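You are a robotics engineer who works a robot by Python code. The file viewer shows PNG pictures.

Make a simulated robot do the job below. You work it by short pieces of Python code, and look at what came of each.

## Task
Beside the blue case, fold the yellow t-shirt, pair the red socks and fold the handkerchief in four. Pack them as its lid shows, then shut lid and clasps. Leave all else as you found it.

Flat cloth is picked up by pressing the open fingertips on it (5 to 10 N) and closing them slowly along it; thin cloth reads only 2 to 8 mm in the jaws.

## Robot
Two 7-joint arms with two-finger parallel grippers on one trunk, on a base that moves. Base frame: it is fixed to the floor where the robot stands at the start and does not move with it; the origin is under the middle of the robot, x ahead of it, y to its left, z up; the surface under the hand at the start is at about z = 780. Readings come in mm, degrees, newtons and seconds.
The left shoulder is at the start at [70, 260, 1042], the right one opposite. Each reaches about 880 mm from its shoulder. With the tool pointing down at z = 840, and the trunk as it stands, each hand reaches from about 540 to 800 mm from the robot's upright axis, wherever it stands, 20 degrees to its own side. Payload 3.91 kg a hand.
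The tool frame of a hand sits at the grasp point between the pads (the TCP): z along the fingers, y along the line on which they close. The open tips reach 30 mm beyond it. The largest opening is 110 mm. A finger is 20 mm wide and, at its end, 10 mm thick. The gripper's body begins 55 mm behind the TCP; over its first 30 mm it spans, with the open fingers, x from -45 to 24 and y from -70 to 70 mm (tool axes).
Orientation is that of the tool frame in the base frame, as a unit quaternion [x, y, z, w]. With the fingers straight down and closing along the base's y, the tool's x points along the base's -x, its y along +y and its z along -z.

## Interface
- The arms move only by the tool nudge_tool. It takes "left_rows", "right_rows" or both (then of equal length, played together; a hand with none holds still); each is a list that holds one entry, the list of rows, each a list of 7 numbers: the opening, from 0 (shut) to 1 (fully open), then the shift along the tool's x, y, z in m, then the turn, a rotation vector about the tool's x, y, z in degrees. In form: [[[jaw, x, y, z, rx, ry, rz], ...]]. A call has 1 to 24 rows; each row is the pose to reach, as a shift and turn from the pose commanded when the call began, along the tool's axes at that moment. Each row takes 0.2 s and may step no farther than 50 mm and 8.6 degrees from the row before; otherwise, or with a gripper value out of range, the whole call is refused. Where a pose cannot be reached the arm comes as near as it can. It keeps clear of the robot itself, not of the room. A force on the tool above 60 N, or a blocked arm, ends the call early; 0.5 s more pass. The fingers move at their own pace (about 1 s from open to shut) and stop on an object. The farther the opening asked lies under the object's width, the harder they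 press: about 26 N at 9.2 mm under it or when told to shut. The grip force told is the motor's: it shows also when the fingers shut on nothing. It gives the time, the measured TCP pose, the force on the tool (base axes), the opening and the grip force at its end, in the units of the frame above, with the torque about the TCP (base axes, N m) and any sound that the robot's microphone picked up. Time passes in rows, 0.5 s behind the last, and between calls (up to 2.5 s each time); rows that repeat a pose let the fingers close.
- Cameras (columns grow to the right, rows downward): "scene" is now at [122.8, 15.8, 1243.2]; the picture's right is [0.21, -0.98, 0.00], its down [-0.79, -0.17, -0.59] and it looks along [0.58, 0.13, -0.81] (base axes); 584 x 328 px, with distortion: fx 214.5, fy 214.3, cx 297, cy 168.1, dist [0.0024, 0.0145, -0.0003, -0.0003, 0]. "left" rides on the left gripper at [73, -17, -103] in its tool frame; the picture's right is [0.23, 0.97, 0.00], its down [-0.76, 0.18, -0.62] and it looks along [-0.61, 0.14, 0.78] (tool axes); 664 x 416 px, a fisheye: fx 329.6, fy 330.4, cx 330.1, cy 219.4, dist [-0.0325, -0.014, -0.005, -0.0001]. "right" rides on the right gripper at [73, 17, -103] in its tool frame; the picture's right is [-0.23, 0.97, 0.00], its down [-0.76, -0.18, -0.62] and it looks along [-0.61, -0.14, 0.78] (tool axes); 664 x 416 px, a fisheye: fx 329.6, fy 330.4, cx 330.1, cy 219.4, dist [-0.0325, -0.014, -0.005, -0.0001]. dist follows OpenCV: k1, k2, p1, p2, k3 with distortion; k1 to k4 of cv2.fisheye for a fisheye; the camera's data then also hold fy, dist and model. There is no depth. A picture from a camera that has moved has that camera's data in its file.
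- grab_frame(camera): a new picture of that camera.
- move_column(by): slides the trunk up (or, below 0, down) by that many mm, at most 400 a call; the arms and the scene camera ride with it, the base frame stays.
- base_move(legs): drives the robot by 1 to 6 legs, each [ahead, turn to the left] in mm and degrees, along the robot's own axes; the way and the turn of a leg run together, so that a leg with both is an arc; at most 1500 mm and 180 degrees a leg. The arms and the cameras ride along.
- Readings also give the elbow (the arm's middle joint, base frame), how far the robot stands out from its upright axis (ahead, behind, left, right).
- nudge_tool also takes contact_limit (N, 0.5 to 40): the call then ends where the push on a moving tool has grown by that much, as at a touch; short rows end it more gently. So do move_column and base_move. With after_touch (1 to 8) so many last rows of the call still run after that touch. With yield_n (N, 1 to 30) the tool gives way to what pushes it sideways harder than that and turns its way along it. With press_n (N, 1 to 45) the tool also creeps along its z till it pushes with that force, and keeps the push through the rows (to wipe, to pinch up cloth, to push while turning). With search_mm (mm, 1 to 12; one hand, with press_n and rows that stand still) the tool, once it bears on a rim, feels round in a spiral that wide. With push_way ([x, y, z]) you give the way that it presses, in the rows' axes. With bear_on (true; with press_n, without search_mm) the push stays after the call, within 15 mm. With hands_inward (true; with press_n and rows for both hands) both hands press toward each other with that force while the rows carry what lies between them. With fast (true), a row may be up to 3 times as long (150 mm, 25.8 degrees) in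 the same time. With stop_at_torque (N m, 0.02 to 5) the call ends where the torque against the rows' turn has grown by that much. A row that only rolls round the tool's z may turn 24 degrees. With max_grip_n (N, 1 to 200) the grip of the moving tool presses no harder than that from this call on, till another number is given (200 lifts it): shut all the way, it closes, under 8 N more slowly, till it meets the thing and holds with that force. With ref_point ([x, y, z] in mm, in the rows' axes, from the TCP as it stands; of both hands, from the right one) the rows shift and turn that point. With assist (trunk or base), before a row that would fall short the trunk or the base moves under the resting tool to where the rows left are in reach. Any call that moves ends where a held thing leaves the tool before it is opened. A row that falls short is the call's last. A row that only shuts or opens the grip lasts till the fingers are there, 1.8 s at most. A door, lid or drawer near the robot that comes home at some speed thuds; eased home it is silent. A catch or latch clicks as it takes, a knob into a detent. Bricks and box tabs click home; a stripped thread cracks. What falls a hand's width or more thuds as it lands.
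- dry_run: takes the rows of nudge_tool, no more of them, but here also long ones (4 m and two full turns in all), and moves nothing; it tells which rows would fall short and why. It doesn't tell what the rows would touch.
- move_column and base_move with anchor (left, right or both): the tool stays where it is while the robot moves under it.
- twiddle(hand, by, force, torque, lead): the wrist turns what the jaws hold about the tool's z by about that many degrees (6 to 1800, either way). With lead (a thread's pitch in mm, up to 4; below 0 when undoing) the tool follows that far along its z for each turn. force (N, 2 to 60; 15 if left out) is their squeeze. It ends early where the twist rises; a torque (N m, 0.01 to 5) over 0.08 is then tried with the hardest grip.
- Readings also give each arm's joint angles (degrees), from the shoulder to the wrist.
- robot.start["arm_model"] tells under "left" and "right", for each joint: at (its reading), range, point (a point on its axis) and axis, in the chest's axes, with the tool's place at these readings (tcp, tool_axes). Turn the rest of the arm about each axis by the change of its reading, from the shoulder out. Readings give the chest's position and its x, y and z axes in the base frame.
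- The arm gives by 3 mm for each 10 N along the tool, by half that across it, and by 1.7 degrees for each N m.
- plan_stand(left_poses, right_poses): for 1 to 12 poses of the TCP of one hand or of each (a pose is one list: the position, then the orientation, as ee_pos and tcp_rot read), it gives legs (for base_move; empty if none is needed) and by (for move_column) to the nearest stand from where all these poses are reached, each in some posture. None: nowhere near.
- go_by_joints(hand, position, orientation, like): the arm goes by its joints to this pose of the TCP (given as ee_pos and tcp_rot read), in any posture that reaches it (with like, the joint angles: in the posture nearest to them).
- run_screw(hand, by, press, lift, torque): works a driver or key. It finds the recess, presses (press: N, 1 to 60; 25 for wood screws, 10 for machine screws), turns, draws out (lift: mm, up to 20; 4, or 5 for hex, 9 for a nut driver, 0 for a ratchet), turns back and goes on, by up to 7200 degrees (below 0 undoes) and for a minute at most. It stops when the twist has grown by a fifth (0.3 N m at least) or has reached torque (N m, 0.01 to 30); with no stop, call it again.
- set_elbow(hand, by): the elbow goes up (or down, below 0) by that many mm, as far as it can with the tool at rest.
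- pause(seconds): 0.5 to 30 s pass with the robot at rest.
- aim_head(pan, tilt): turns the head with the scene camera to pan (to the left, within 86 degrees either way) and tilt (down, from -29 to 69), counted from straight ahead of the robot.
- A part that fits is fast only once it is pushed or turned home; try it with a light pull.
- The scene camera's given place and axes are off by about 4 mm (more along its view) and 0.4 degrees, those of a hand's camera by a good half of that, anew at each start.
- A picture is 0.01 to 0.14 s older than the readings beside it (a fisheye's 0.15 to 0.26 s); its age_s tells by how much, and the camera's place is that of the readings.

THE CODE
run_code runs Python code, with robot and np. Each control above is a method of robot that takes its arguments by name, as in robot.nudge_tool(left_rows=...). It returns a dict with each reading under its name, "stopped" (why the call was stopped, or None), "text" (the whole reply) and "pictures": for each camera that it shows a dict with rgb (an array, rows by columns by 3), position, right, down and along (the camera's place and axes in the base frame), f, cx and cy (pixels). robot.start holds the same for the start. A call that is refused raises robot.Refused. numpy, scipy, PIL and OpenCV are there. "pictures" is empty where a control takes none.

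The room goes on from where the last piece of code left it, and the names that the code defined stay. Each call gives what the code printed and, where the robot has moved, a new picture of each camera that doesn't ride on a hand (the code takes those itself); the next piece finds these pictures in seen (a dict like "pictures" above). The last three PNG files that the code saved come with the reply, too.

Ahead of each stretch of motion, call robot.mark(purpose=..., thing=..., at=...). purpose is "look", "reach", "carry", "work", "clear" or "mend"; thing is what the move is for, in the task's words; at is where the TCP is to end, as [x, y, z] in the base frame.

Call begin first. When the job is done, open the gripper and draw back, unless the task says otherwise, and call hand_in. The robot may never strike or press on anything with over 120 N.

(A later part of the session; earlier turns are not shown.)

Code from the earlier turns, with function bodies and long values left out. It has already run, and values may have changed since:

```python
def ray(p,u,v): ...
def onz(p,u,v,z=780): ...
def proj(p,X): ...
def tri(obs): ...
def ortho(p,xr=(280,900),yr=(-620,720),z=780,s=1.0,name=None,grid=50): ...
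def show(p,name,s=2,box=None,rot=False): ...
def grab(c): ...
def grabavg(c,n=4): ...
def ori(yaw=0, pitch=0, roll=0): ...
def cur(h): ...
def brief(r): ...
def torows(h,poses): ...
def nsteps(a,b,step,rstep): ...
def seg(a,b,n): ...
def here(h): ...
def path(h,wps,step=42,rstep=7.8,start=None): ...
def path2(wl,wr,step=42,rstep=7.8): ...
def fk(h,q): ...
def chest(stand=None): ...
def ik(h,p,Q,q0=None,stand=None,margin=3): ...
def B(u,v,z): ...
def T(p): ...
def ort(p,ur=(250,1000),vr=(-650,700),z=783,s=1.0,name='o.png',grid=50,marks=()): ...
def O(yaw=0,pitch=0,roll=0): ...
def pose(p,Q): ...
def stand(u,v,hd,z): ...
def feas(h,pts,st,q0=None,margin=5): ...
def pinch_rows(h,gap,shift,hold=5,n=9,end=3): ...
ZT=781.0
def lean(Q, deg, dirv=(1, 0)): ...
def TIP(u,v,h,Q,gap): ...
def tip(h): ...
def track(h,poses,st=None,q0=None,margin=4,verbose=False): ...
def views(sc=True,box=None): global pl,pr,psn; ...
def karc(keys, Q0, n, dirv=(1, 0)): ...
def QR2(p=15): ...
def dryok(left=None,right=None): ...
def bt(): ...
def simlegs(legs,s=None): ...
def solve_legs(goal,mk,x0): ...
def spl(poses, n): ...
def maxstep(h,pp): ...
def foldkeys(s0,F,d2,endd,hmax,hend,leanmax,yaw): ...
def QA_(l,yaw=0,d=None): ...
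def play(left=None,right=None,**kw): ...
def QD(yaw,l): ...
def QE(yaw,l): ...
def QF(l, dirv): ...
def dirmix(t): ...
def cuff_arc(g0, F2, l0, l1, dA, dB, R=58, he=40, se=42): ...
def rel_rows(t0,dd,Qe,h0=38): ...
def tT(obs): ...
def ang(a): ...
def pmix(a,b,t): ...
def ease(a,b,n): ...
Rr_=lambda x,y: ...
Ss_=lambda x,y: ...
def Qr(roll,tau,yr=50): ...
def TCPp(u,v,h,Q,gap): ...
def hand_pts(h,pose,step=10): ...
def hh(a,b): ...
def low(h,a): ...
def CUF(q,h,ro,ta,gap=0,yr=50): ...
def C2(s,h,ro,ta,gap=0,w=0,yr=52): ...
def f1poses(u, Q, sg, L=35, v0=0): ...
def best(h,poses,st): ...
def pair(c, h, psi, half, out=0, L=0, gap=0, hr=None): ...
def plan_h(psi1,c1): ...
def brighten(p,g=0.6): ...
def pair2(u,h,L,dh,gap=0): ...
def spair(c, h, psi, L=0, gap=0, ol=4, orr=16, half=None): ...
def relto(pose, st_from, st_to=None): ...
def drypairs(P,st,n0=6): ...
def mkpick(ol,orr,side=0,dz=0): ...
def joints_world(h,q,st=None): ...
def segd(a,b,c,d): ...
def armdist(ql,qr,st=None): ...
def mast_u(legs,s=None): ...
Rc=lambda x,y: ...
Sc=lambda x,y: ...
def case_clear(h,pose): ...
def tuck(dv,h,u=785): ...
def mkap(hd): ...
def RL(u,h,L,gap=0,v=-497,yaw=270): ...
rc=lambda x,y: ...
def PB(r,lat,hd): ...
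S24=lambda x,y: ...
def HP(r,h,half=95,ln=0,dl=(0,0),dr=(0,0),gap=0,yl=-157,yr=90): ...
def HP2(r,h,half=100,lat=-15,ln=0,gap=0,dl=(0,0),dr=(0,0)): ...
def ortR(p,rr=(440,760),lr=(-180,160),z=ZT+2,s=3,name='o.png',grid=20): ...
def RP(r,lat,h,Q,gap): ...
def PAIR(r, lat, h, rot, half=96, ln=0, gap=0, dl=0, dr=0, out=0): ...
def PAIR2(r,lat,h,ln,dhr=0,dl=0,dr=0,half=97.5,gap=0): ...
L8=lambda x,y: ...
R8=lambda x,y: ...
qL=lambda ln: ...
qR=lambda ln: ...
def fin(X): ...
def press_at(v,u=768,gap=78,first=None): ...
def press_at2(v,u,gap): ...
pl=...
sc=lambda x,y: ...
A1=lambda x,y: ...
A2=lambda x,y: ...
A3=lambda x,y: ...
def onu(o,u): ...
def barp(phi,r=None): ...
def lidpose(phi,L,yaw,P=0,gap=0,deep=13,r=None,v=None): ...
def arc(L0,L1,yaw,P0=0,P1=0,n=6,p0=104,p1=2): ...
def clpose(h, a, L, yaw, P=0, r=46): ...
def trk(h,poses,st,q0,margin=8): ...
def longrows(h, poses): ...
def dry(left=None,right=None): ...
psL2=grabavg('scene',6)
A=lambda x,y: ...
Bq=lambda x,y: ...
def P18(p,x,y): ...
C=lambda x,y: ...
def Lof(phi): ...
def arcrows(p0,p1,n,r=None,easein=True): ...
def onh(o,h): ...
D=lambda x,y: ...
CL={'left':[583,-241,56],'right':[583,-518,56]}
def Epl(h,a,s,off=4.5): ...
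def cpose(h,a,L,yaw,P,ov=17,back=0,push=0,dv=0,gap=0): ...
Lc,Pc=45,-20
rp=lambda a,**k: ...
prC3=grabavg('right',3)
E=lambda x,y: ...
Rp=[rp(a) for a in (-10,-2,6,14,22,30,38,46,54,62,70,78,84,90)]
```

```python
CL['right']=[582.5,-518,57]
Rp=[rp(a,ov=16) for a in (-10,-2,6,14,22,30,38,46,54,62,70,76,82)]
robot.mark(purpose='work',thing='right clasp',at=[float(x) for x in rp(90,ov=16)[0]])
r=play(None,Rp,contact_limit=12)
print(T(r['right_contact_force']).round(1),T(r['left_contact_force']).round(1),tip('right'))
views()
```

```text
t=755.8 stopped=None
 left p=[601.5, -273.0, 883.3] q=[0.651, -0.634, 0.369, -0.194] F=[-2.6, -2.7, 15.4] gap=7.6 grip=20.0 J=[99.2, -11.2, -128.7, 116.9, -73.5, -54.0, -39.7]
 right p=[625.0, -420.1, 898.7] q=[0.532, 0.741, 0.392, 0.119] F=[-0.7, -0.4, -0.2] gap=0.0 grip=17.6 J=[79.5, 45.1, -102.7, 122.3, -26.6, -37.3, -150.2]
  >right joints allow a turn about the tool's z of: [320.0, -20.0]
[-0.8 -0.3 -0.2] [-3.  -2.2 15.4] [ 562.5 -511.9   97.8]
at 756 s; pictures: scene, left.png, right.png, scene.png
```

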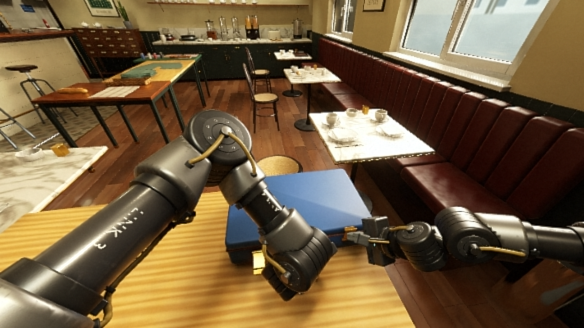

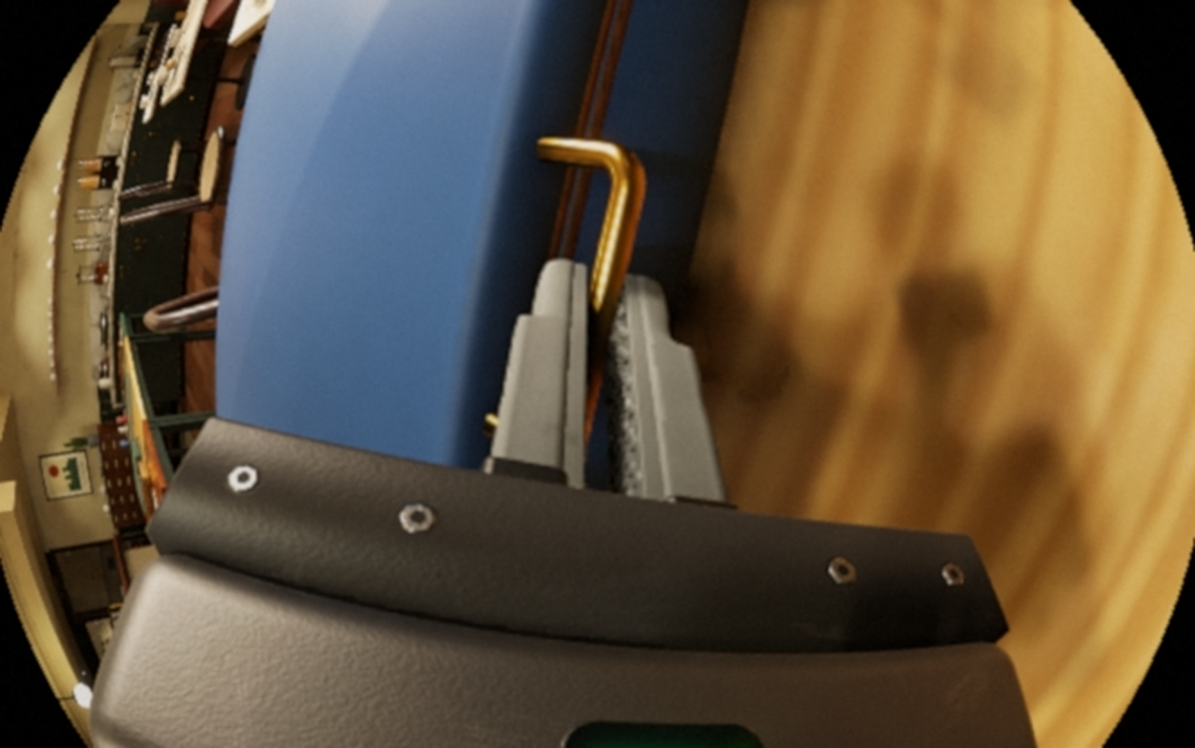

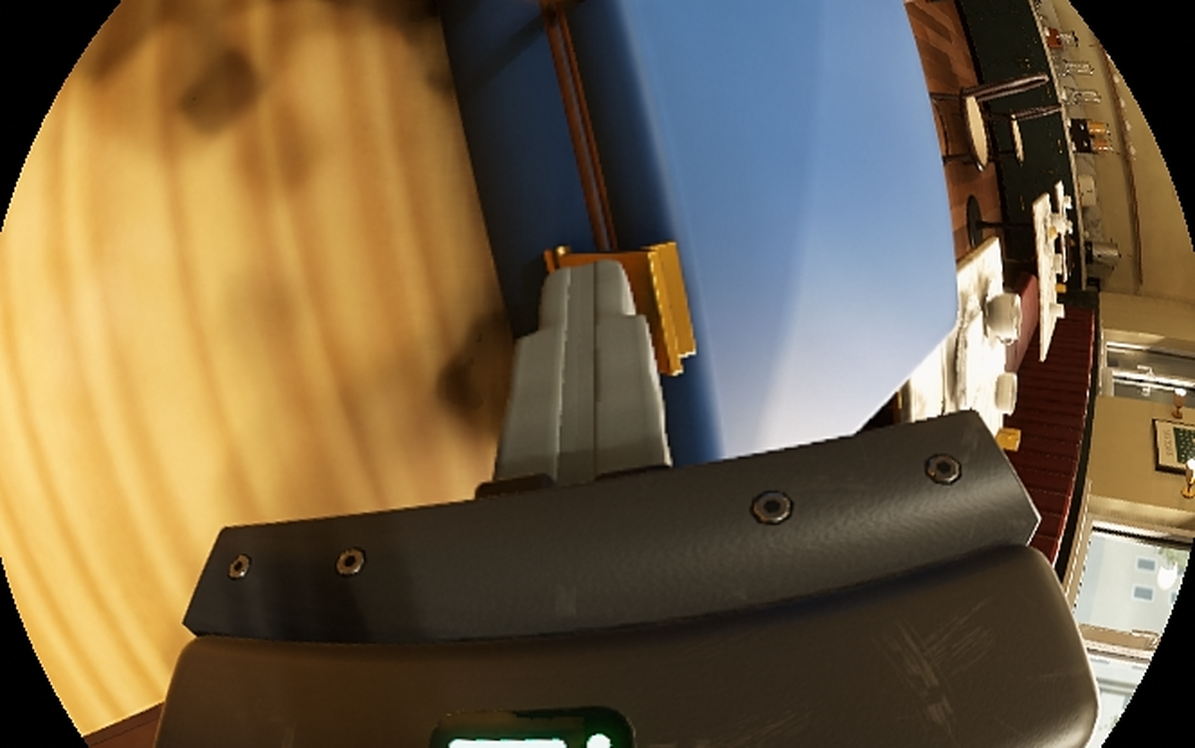

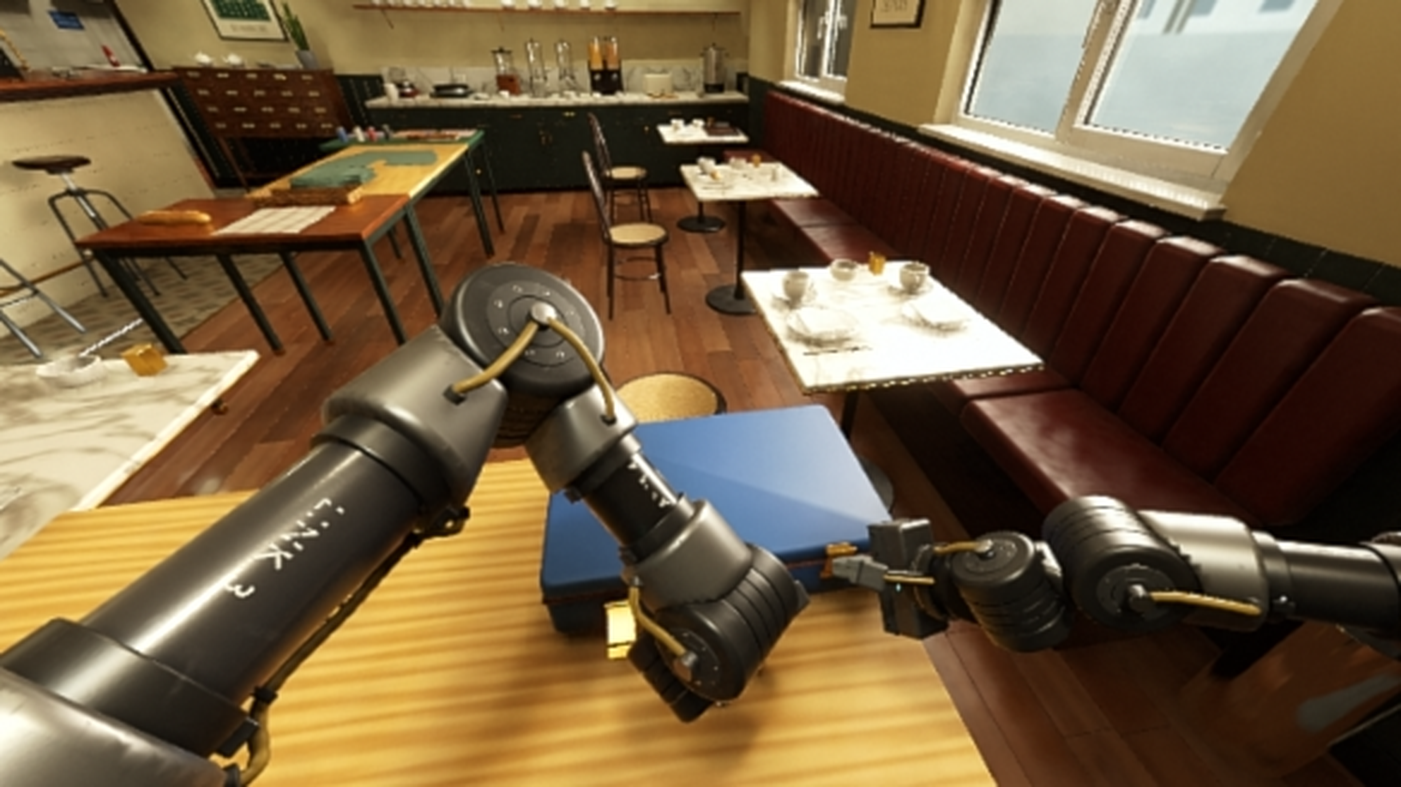

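```python
Rp=[rp(85,ov=16),rp(88,ov=16)]+[rp(90,ov=16,push=x) for x in (0,1.5,3,4.5,6)]
r=play(None,Rp,contact_limit=18)
print(T(r['right_contact_force']).round(1),T(r['left_contact_force']).round(1),tip('right'))
prC4=grabavg('right',3);show(prC4,'right.png',1.8);show(prC4,'c.png',7,box=(280,100,440,230))
```

```text
t=757.5 stopped=None
 left p=[601.5, -273.0, 883.3] q=[0.651, -0.634, 0.369, -0.194] F=[-1.8, -2.7, 14.6] gap=7.6 grip=19.1 J=[99.2, -11.2, -128.7, 116.9, -73.4, -54.0, -39.8]
 right p=[635.6, -418.2, 900.8] q=[0.532, 0.741, 0.392, 0.118] F=[-2.7, -0.6, 0.2] gap=0.0 grip=17.8 J=[80.0, 44.3, -102.2, 120.3, -27.2, -35.7, -149.9]
  >right joints allow a turn about the tool's z of: [330.0, -20.0]
  >heard: click
[-2.8 -0.1  0.2] [-2.2 -2.3 14.6] [ 573.2 -511.8   99.9]
at 757 s; pictures: scene, right.png, c.png
```

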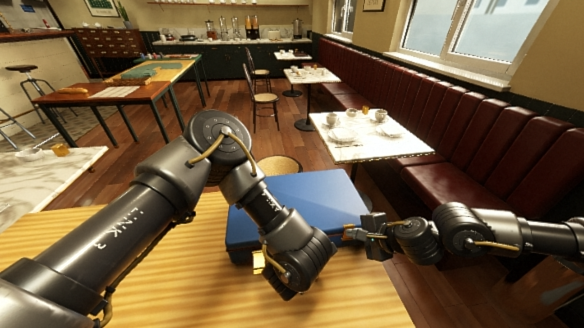

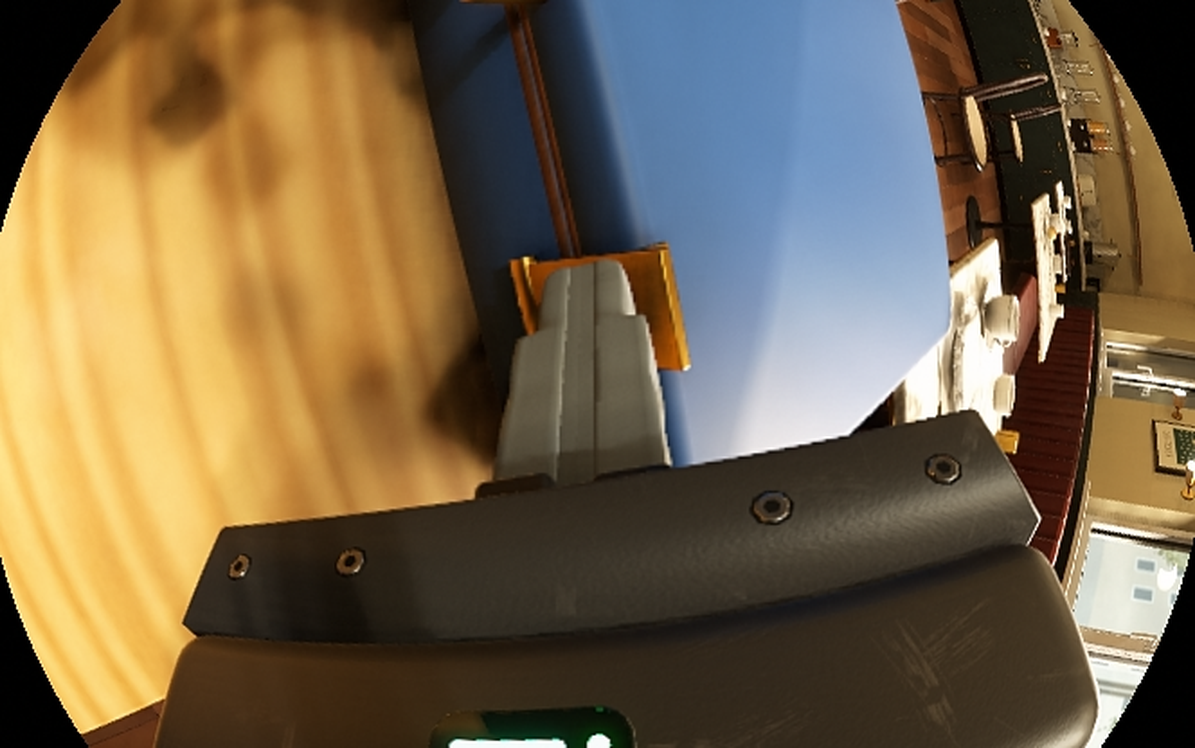

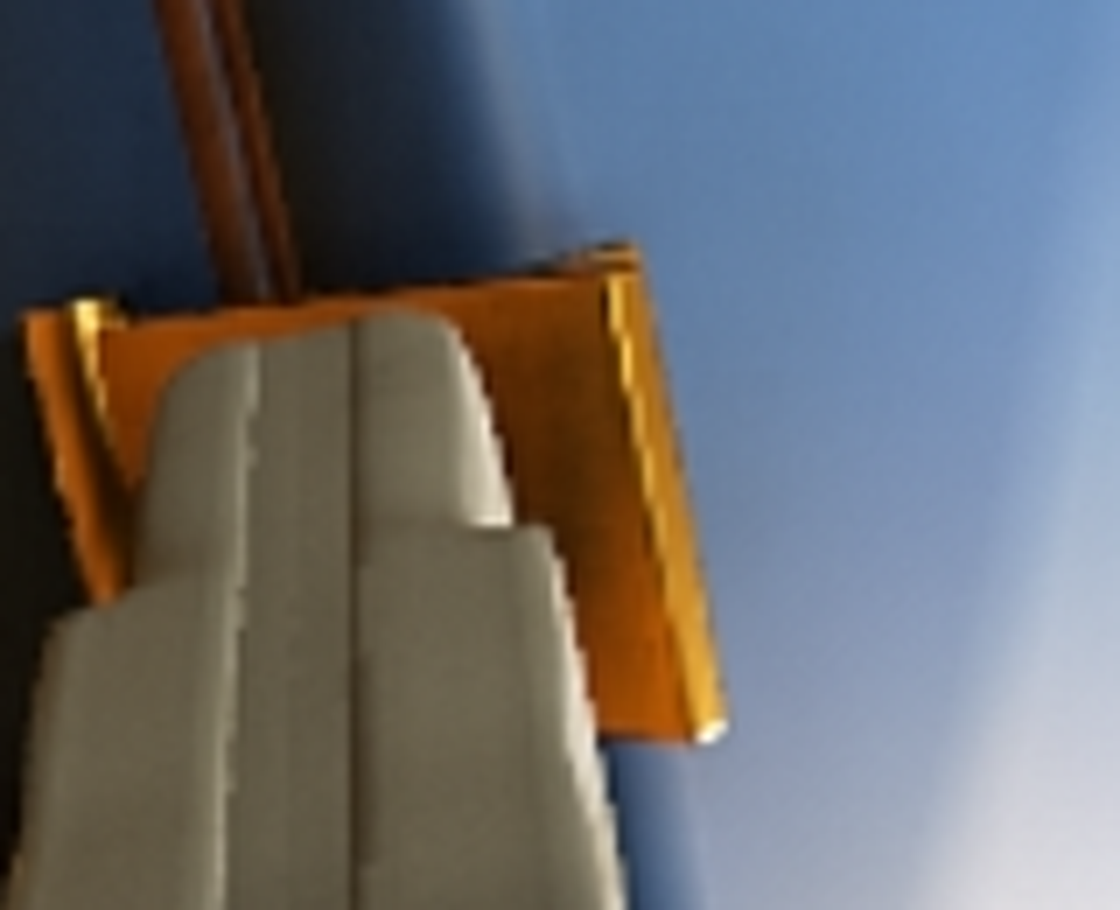

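```python
Rp=[rp(90,ov=16,push=x) for x in (7.2,8.4,9)]
r=play(None,Rp,contact_limit=14)
print(T(r['right_contact_force']).round(1),T(r['left_contact_force']).round(1),tip('right'))
prC5=grabavg('right',3);show(prC5,'c.png',7,box=(280,100,440,230))
# plan the left hand's way to its clasp (no motion)
for L,P in ((45,-20),(42,-15),(40,-10),(36,-10),(45,-28)):
    lp=lambda a,**k: cpose('left',a,L,90,P,dv=-17*np.tan(np.radians(-P)),**k)
    g=here('left'); d=g[1].apply([0,0,1])
    Lp=[(g[0],g[1],20/110),(g[0]-26*d,g[1],20/110),pmix((g[0]-45*d,g[1],0),lp(-10,ov=-8,back=10),.5),lp(-10,ov=-8,back=8),lp(-10,back=4)]+[lp(a) for a in range(-10,91,20)]
    print(L,P,dryok(Lp,None),round(min(low('left',p) for p in Lp)))
```

```text
t=758.5 stopped=None
 left p=[601.5, -273.0, 883.3] q=[0.651, -0.634, 0.369, -0.194] F=[-0.6, -2.8, 14.3] gap=7.6 grip=19.8 J=[99.1, -11.1, -128.7, 116.8, -73.3, -54.0, -40.1]
 right p=[636.8, -417.9, 900.9] q=[0.534, 0.74, 0.392, 0.117] F=[-8.7, -0.8, 0.6] gap=0.0 grip=17.6 J=[80.1, 44.0, -102.1, 120.0, -27.5, -35.6, -149.5]
  >right joints allow a turn about the tool's z of: [330.0, -20.0]
[-8.7  0.7  0.6] [-1.1 -2.7 14.3] [ 574.4 -511.8   99.9]
45 -20 (False, 'left hand would fall short: row 3, 4, 5, 6, 7, 8, 9 (row 3: joint 2, 5 at its end (1 is at the shoulder); short by 11.0 mm and 0.0 degrees; another posture of the arm rea') 12
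42 -15 (False, 'left hand would fall short: row 4, 5, 6, 7 (row 4: joint 2, 3, 5 at its end (1 is at the shoulder); short by 61.0 mm and 3.0 degrees; another posture of the arm reaches t') 12
40 -10 (False, 'left hand would fall short: row 4 (row 4: joint 2, 3, 5 at its end (1 is at the shoulder); short by 25.0 mm and 2.0 degrees; another posture of the arm reaches the last p') 12
36 -10 (True, '') 13
45 -28 (False, 'left hand would fall short: row 3, 4, 5, 6, 7, 8, 9 (row 3: joint 2, 3, 5 at its end (1 is at the shoulder); short by 11.0 mm and 1.0 degrees; another posture of the arm ') 11
at 758 s; pictures: scene, c.png
```

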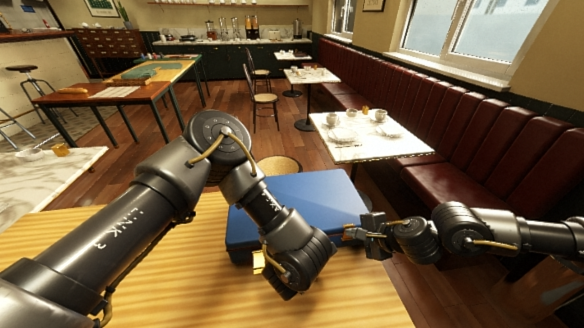

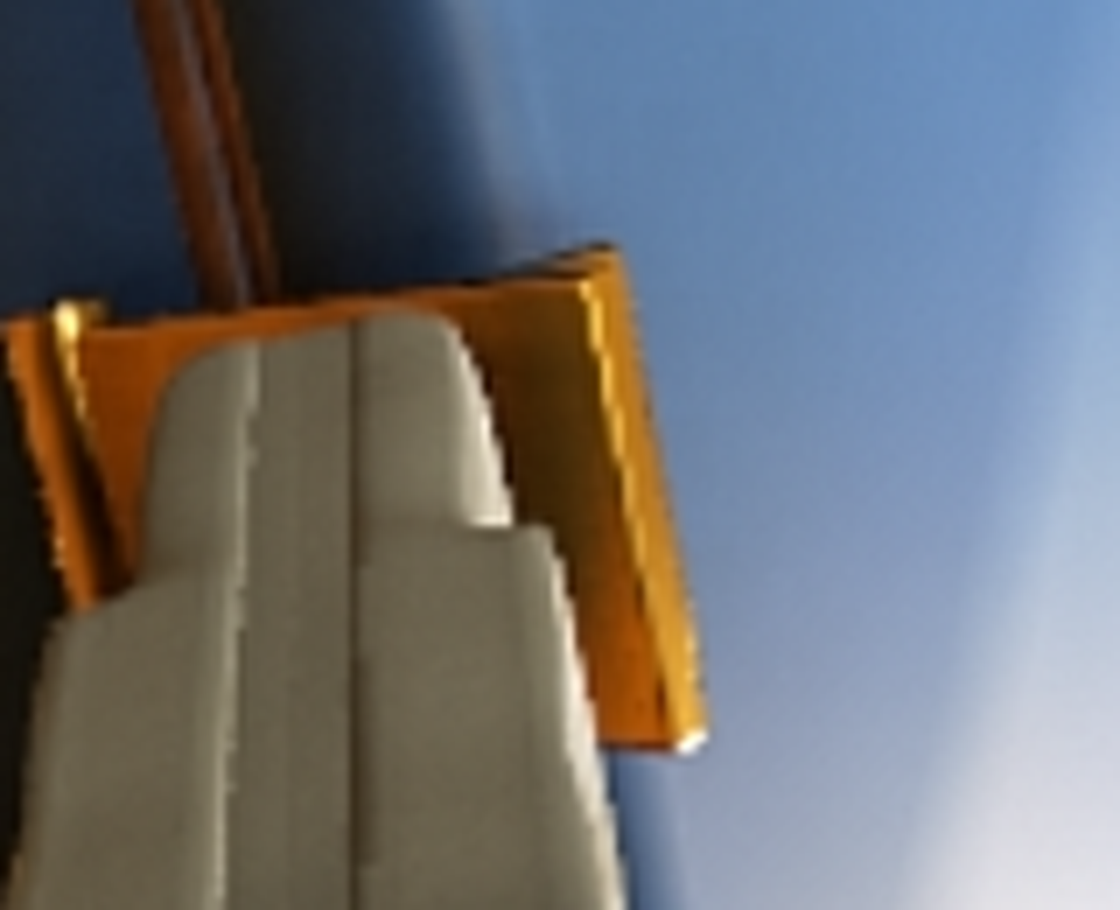

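```python
show(psL2,'a.png',20,box=(240,242,280,282))
Sx=lambda x,y:(psL2,335+x/20-.5,228+y/20-.5)
print('right pin',onh(Sx(150,222),57),onh(Sx(372,180),57),'end',onh(Sx(285,612),47),onh(Sx(492,580),47))
for L,P in ((40,-10),(38,-10),(38,-5),(36,-10)):
    lp=lambda a,**k: cpose('left',a,L,90,P,**{'dv':-17*np.tan(np.radians(-P)),**k})
    g=here('left'); d=g[1].apply([0,0,1])
    Lp=[(g[0],g[1],20/110),(g[0]-24*d,g[1],20/110)]
    Lp+=spl([Lp[-1],lp(-10,ov=-25,back=2,dv=-75,gap=8),lp(-10,ov=0,back=7,dv=-22),lp(-10,back=4)],10)+[lp(a) for a in range(-10,91,20)]
    print(L,P,dryok(Lp,None),round(min(low('left',p) for p in Lp)))
print([ (T(p[0]+30*p[1].apply([0,0,1]))-[0,0,ZT]).round().tolist() for p in Lp])
```

```text
right pin [ 587.4 -500.7   57. ] [ 589.3 -538.2   57. ] end [ 526.4 -501.8   47. ] [ 526.4 -533.9   47. ]
40 -10 (True, '') 12
38 -10 (True, '') 12
38 -5 (True, '') 12
36 -10 (True, '') 13
[[565.0, -383.0, 83.0], [549.0, -375.0, 98.0], [525.0, -356.0, 83.0], [506.0, -338.0, 69.0], [496.0, -321.0, 58.0], [498.0, -305.0, 50.0], [502.0, -287.0, 42.0], [505.0, -271.0, 36.0], [508.0, -260.0, 30.0], [511.0, -252.0, 26.0], [515.0, -247.0, 23.0], [519.0, -244.0, 20.0], [523.0, -244.0, 22.0], [521.0, -244.0, 44.0], [527.0, -244.0, 65.0], [540.0, -244.0, 83.0], [554.0, -244.0, 93.0], [569.0, -244.0, 98.0]]
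at 758 s; pictures: scene, a.png
```

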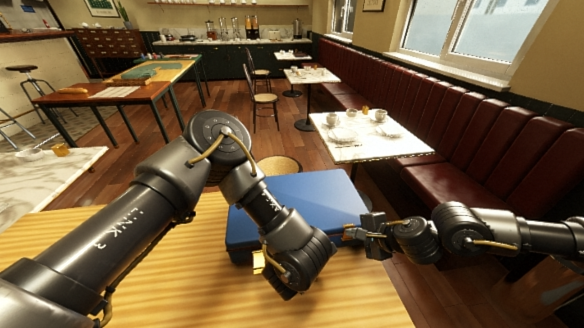

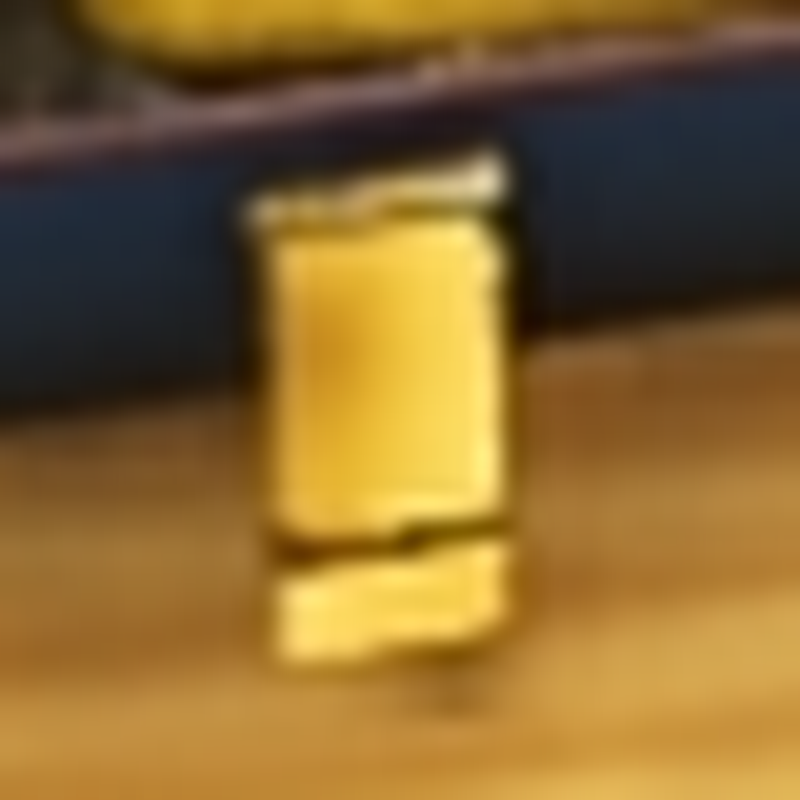

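```python
Sy=lambda x,y:(psL2,240+x/20-.5,242+y/20-.5)
print('left pin',onh(Sy(250,218),57),onh(Sy(503,180),57),'end',onh(Sy(278,665),47),onh(Sy(505,640),47))
CL['left']=[581,-240,57]
Ll,Pl=40,-10
lp=lambda a,**k: cpose('left',a,Ll,90,Pl,**{'dv':-3,**k})
g=here('left'); d=g[1].apply([0,0,1]); up=np.array([0,0,3.5])
Lp=[(g[0]+up,g[1],22/110),(g[0]+up,g[1],22/110),(g[0]+up-8*d,g[1],22/110),(g[0]+up-22*d,g[1],22/110)]
tail=spl([Lp[-1],lp(-10,ov=-28,back=0,dv=-75,gap=8),lp(-10,ov=-6,back=7,dv=-20),lp(-10,ov=4,back=8)],11)
Lp+=[(p[0]+up*(i+1)/11,p[1],p[2]) for i,p in enumerate(tail)]
gr=here('right')
rend=TIP(520,-575,215,lean(O(270,-12),28,(-1,0)),70)
Rp=spl([gr,(gr[0]+B(-28,-6,12),gr[1],0.05),pmix((gr[0]+B(-55,-15,20),gr[1],0.2),rend,.45),rend],15)
print(dryok(Lp,Rp),min(hh(a,b_) for a,b_ in zip(Lp,Rp)),[case_clear('left',p)[:2] for p in Lp])
print([ (T(p[0]+30*p[1].apply([0,0,1]))-[0,0,ZT]).round().tolist() for p in Lp])
```

```text
left pin [ 584.7 -221.2   57. ] [ 584.9 -258.5   57. ] end [ 521.8 -224.2   47. ] [ 520.2 -255.3   47. ]
(False, 'left hand would fall short: row 13, 14, 15 (row 13: joint 2, 3, 5 at its end (1 is at the shoulder); short by 8.0 mm and 0.0 degrees; another posture of the arm reaches t') 35.554827629838684 [(14, 66), (14, 66), (21, 69), (35, 76), (45, 81), (62, 70), (76, 54), (78, 40), (76, 24), (75, 11), (73, 8), (72, 7), (70, 5), (68, 5), (67, 5)]
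[[565.0, -383.0, 86.0], [565.0, -383.0, 86.0], [560.0, -381.0, 91.0], [550.0, -376.0, 101.0], [527.0, -358.0, 87.0], [507.0, -341.0, 75.0], [495.0, -325.0, 65.0], [494.0, -310.0, 57.0], [496.0, -293.0, 50.0], [499.0, -276.0, 44.0], [501.0, -263.0, 40.0], [503.0, -255.0, 37.0], [504.0, -249.0, 34.0], [506.0, -245.0, 33.0], [507.0, -243.0, 32.0]]
at 758 s; pictures: scene
```

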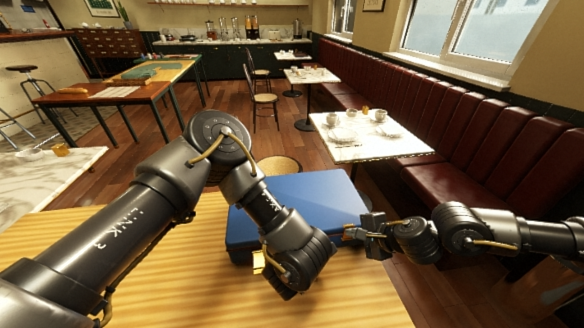

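```python
CL['left']=[579.5,-240,57]
def lp(a,**k):
    L=35+7*np.clip((a-10)/70,0,1)
    return cpose('left',a,L,90,-10,**{'dv':-3,**k})
Lp=[(g[0]+up,g[1],22/110),(g[0]+up,g[1],22/110),(g[0]+up-8*d,g[1],22/110),(g[0]+up-22*d,g[1],22/110)]
tail=spl([Lp[-1],lp(-10,ov=-28,back=0,dv=-75,gap=8),lp(-10,ov=-6,back=8,dv=-20),lp(-10,ov=5,back=9)],11)
Lp+=[(p[0]+up*(i+1)/11,p[1],p[2]) for i,p in enumerate(tail)]
ok=dryok(Lp,Rp); ok2=dryok(Lp+[lp(a,ov=16) for a in range(-10,91,20)],None)
print(ok,ok2,min(hh(a,b_) for a,b_ in zip(Lp,Rp)),[case_clear('left',p)[:2] for p in Lp])
if ok[0] and ok2[0]:
    robot.mark(purpose='reach',thing='left clasp',at=[float(x) for x in Lp[-1][0]])
    r=play(Lp,Rp)
    views(); plK1=pl
    print(tip('left'),tip('right'))
```

```text
(True, '') (True, '') 35.554827629838684 [(14, 66), (14, 66), (21, 69), (35, 76), (44, 82), (61, 70), (74, 54), (78, 40), (77, 25), (76, 12), (75, 10), (74, 9), (72, 8), (71, 8), (69, 7)]
t=762.5 stopped=None
 left p=[521.2, -147.2, 832.0] q=[0.711, -0.635, 0.247, -0.171] F=[0.0, -0.1, -0.2] gap=0.0 grip=20.3 J=[96.4, -10.8, -141.5, 134.8, -77.6, -53.0, -17.0]
 right p=[602.3, -483.6, 1020.8] q=[0.603, 0.754, 0.249, 0.079] F=[-0.5, -0.3, -0.3] gap=70.0 grip=0.0 J=[110.5, 45.1, -104.5, 127.7, -60.0, -10.2, -114.1]
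  >left joints allow a turn about the tool's z of: [150.0, -190.0]
  >right joints allow a turn about the tool's z of: [280.0, -50.0]
[ 504.2 -240.5   26.4] [ 523.  -574.7  213.9]
at 763 s; pictures: scene, left.png, right.png, scene.png
```

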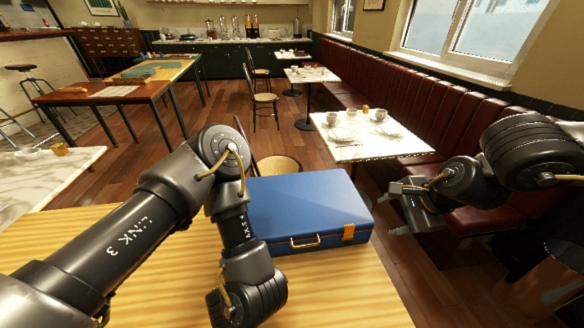

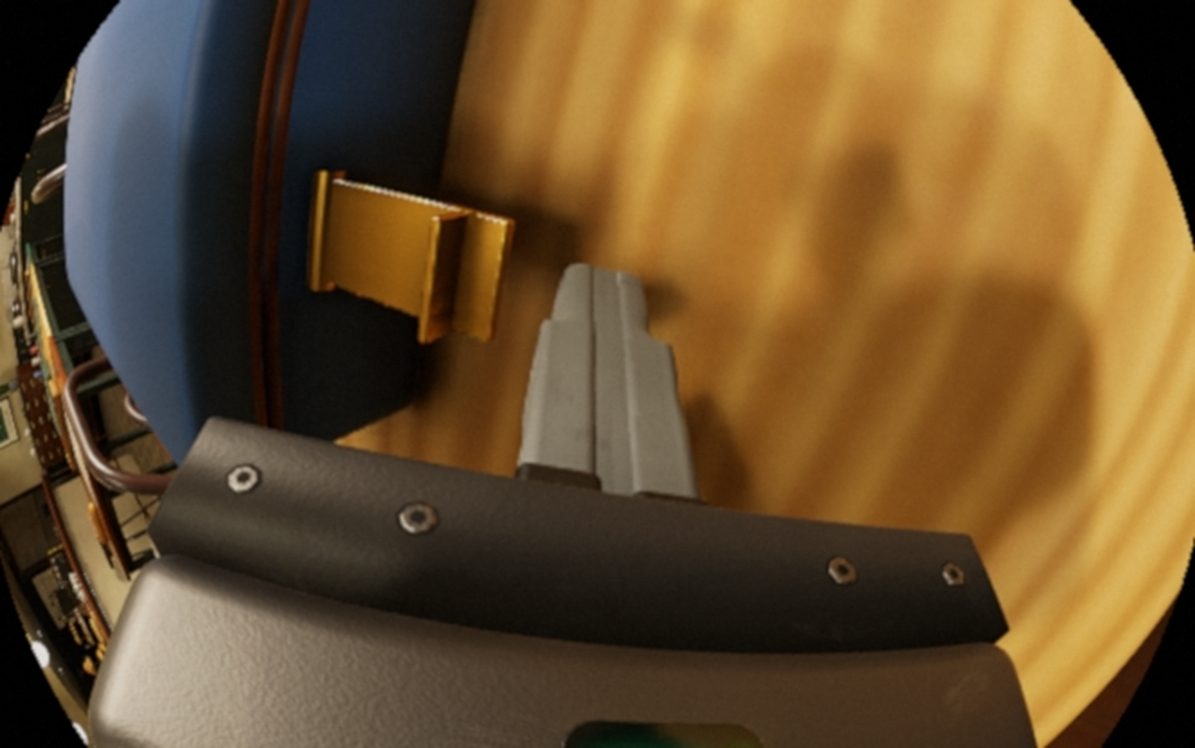

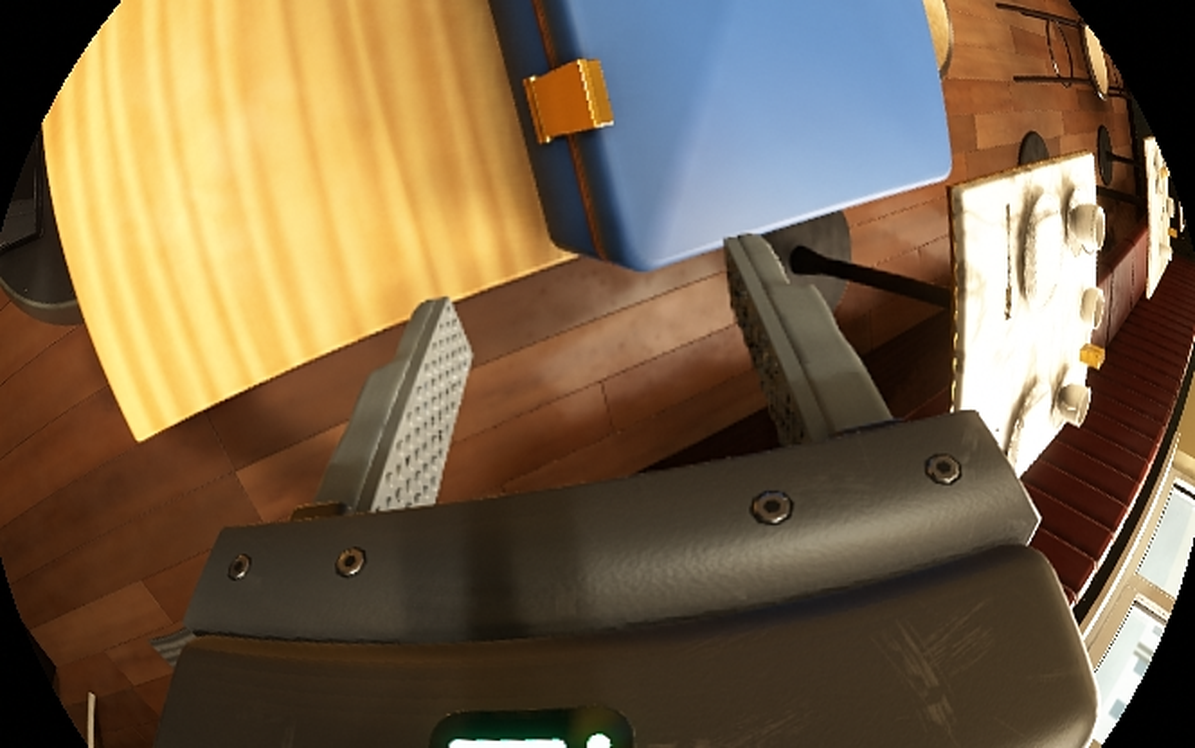

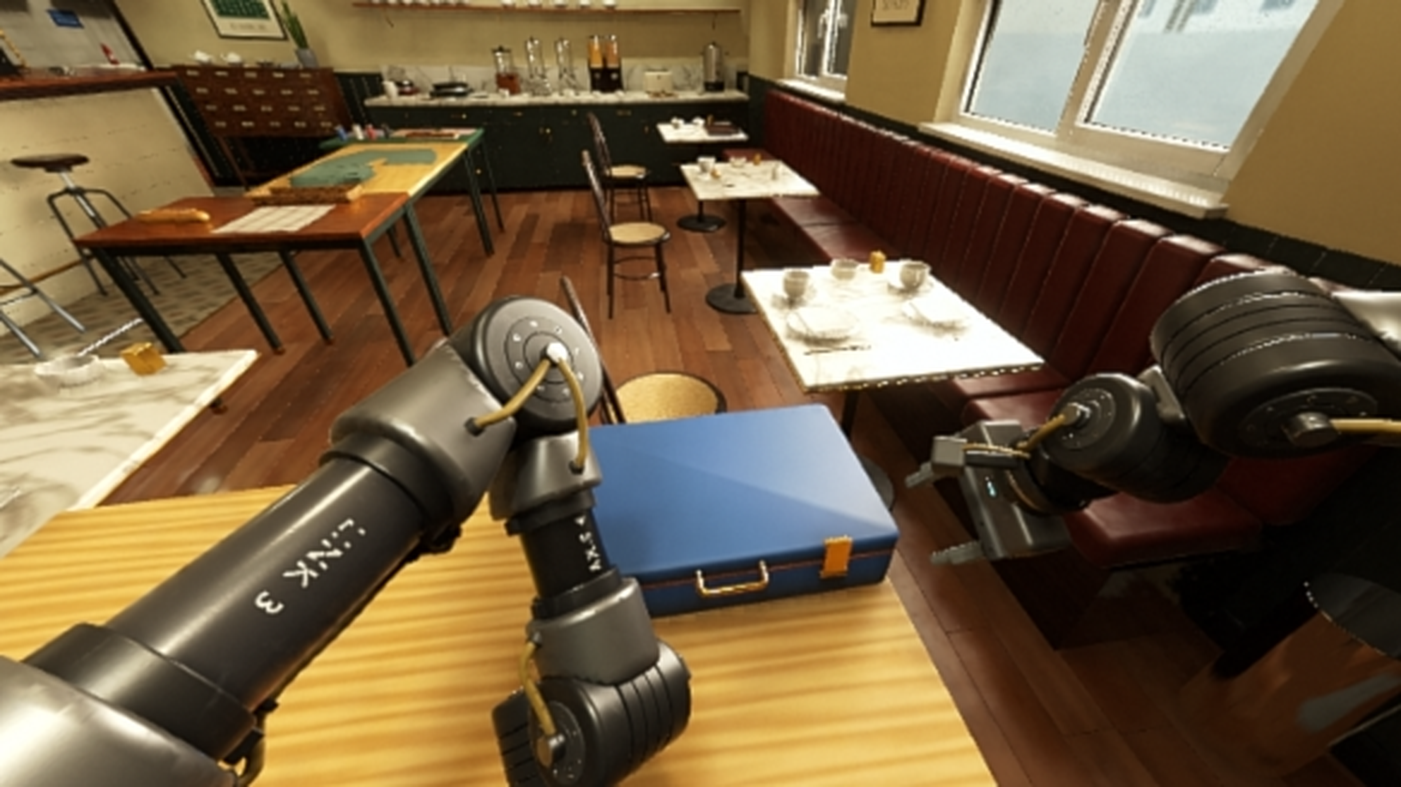

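```python
K=lambda x,y:P18(plK1,x,y)
print('pin',onh(K(324,173),57.5),onh(K(316,290),57.5))
print('end top',onh(K(509,220),48),onh(K(487,339),48))
print('wall foot',[onh(K(*xy),0) for xy in ((472,30),(450,120),(418,380))])
p,Q=cur('left')
print([ (proj(plK1,p+Q.apply(x))*1.8+.4).round() for x in ([10,0,30],[10,-10,30],[10,10,30])])
show(plK1,'c.png',7,box=(160,85,370,205))
```

```text
pin [ 581.2 -259.3   57.5] [ 581.1 -223.2   57.5]
end top [ 518.6 -259.3   48. ] [ 519.2 -228.7   48. ]
wall foot [array([ 588.1, -308.3,    0. ]), array([ 589.8, -274.1,    0. ]), array([ 588.9, -168.9,    0. ])]
[array([602., 265.]), array([563., 257.]), array([641., 274.])]
at 763 s; pictures: c.png
```

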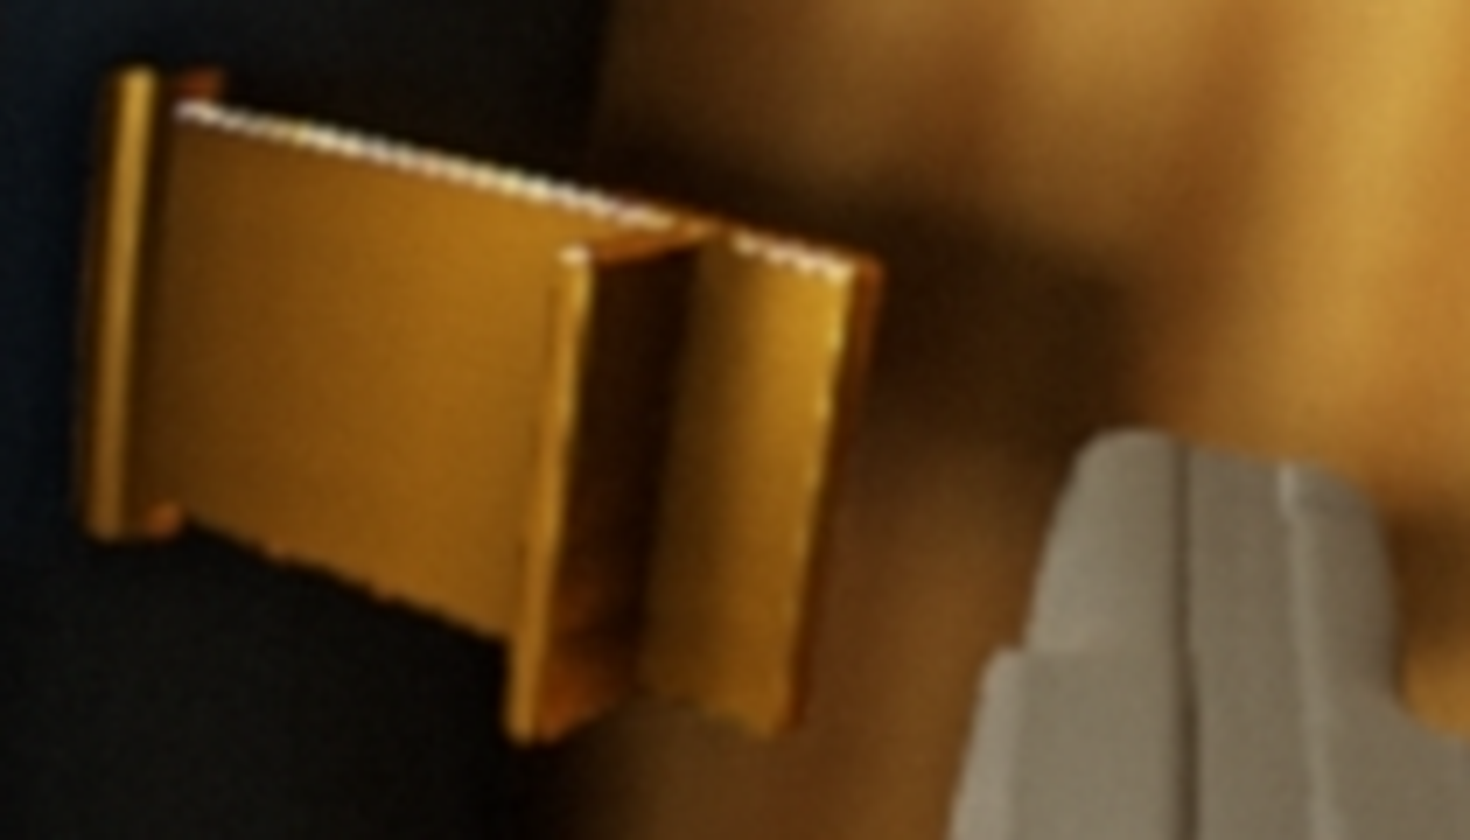

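```python
CL['left']=[582,-242,57]
Lp=[lp(-10,ov=12,back=7),lp(-10,ov=17,back=2)]+[lp(a,ov=17) for a in (-5,2,10,18,26,34,42,50,58,66,74,80,85,88)]+[lp(90,ov=16,push=x) for x in (0,1.5,3,4.5,6)]
ok=dryok(Lp,None);print(ok,round(min(low('left',p) for p in Lp)))
if ok[0]:
    robot.mark(purpose='work',thing='left clasp',at=[float(x) for x in Lp[-1][0]])
    r=play(Lp,None,contact_limit=16)
    print(T(r['left_contact_force']).round(1),tip('left'))
    views()
```

```text
(True, '') 15
t=768.4 stopped=None
 left p=[587.0, -139.7, 901.2] q=[0.693, -0.621, 0.29, -0.223] F=[-2.1, -0.5, -0.3] gap=0.0 grip=20.9 J=[108.3, -5.1, -139.3, 134.0, -72.3, -50.1, -28.1]
 right p=[602.3, -483.4, 1020.9] q=[0.603, 0.754, 0.25, 0.08] F=[-0.5, -0.2, -0.1] gap=70.0 grip=0.1 J=[110.5, 45.1, -104.5, 127.6, -60.0, -10.1, -114.1]
  >left joints allow a turn about the tool's z of: [140.0, -200.0]
  >heard: click
[-2.2 -0.1 -0.3] [ 573.6 -244.6   98.2]
at 768 s; pictures: scene, left.png, right.png, scene.png
```

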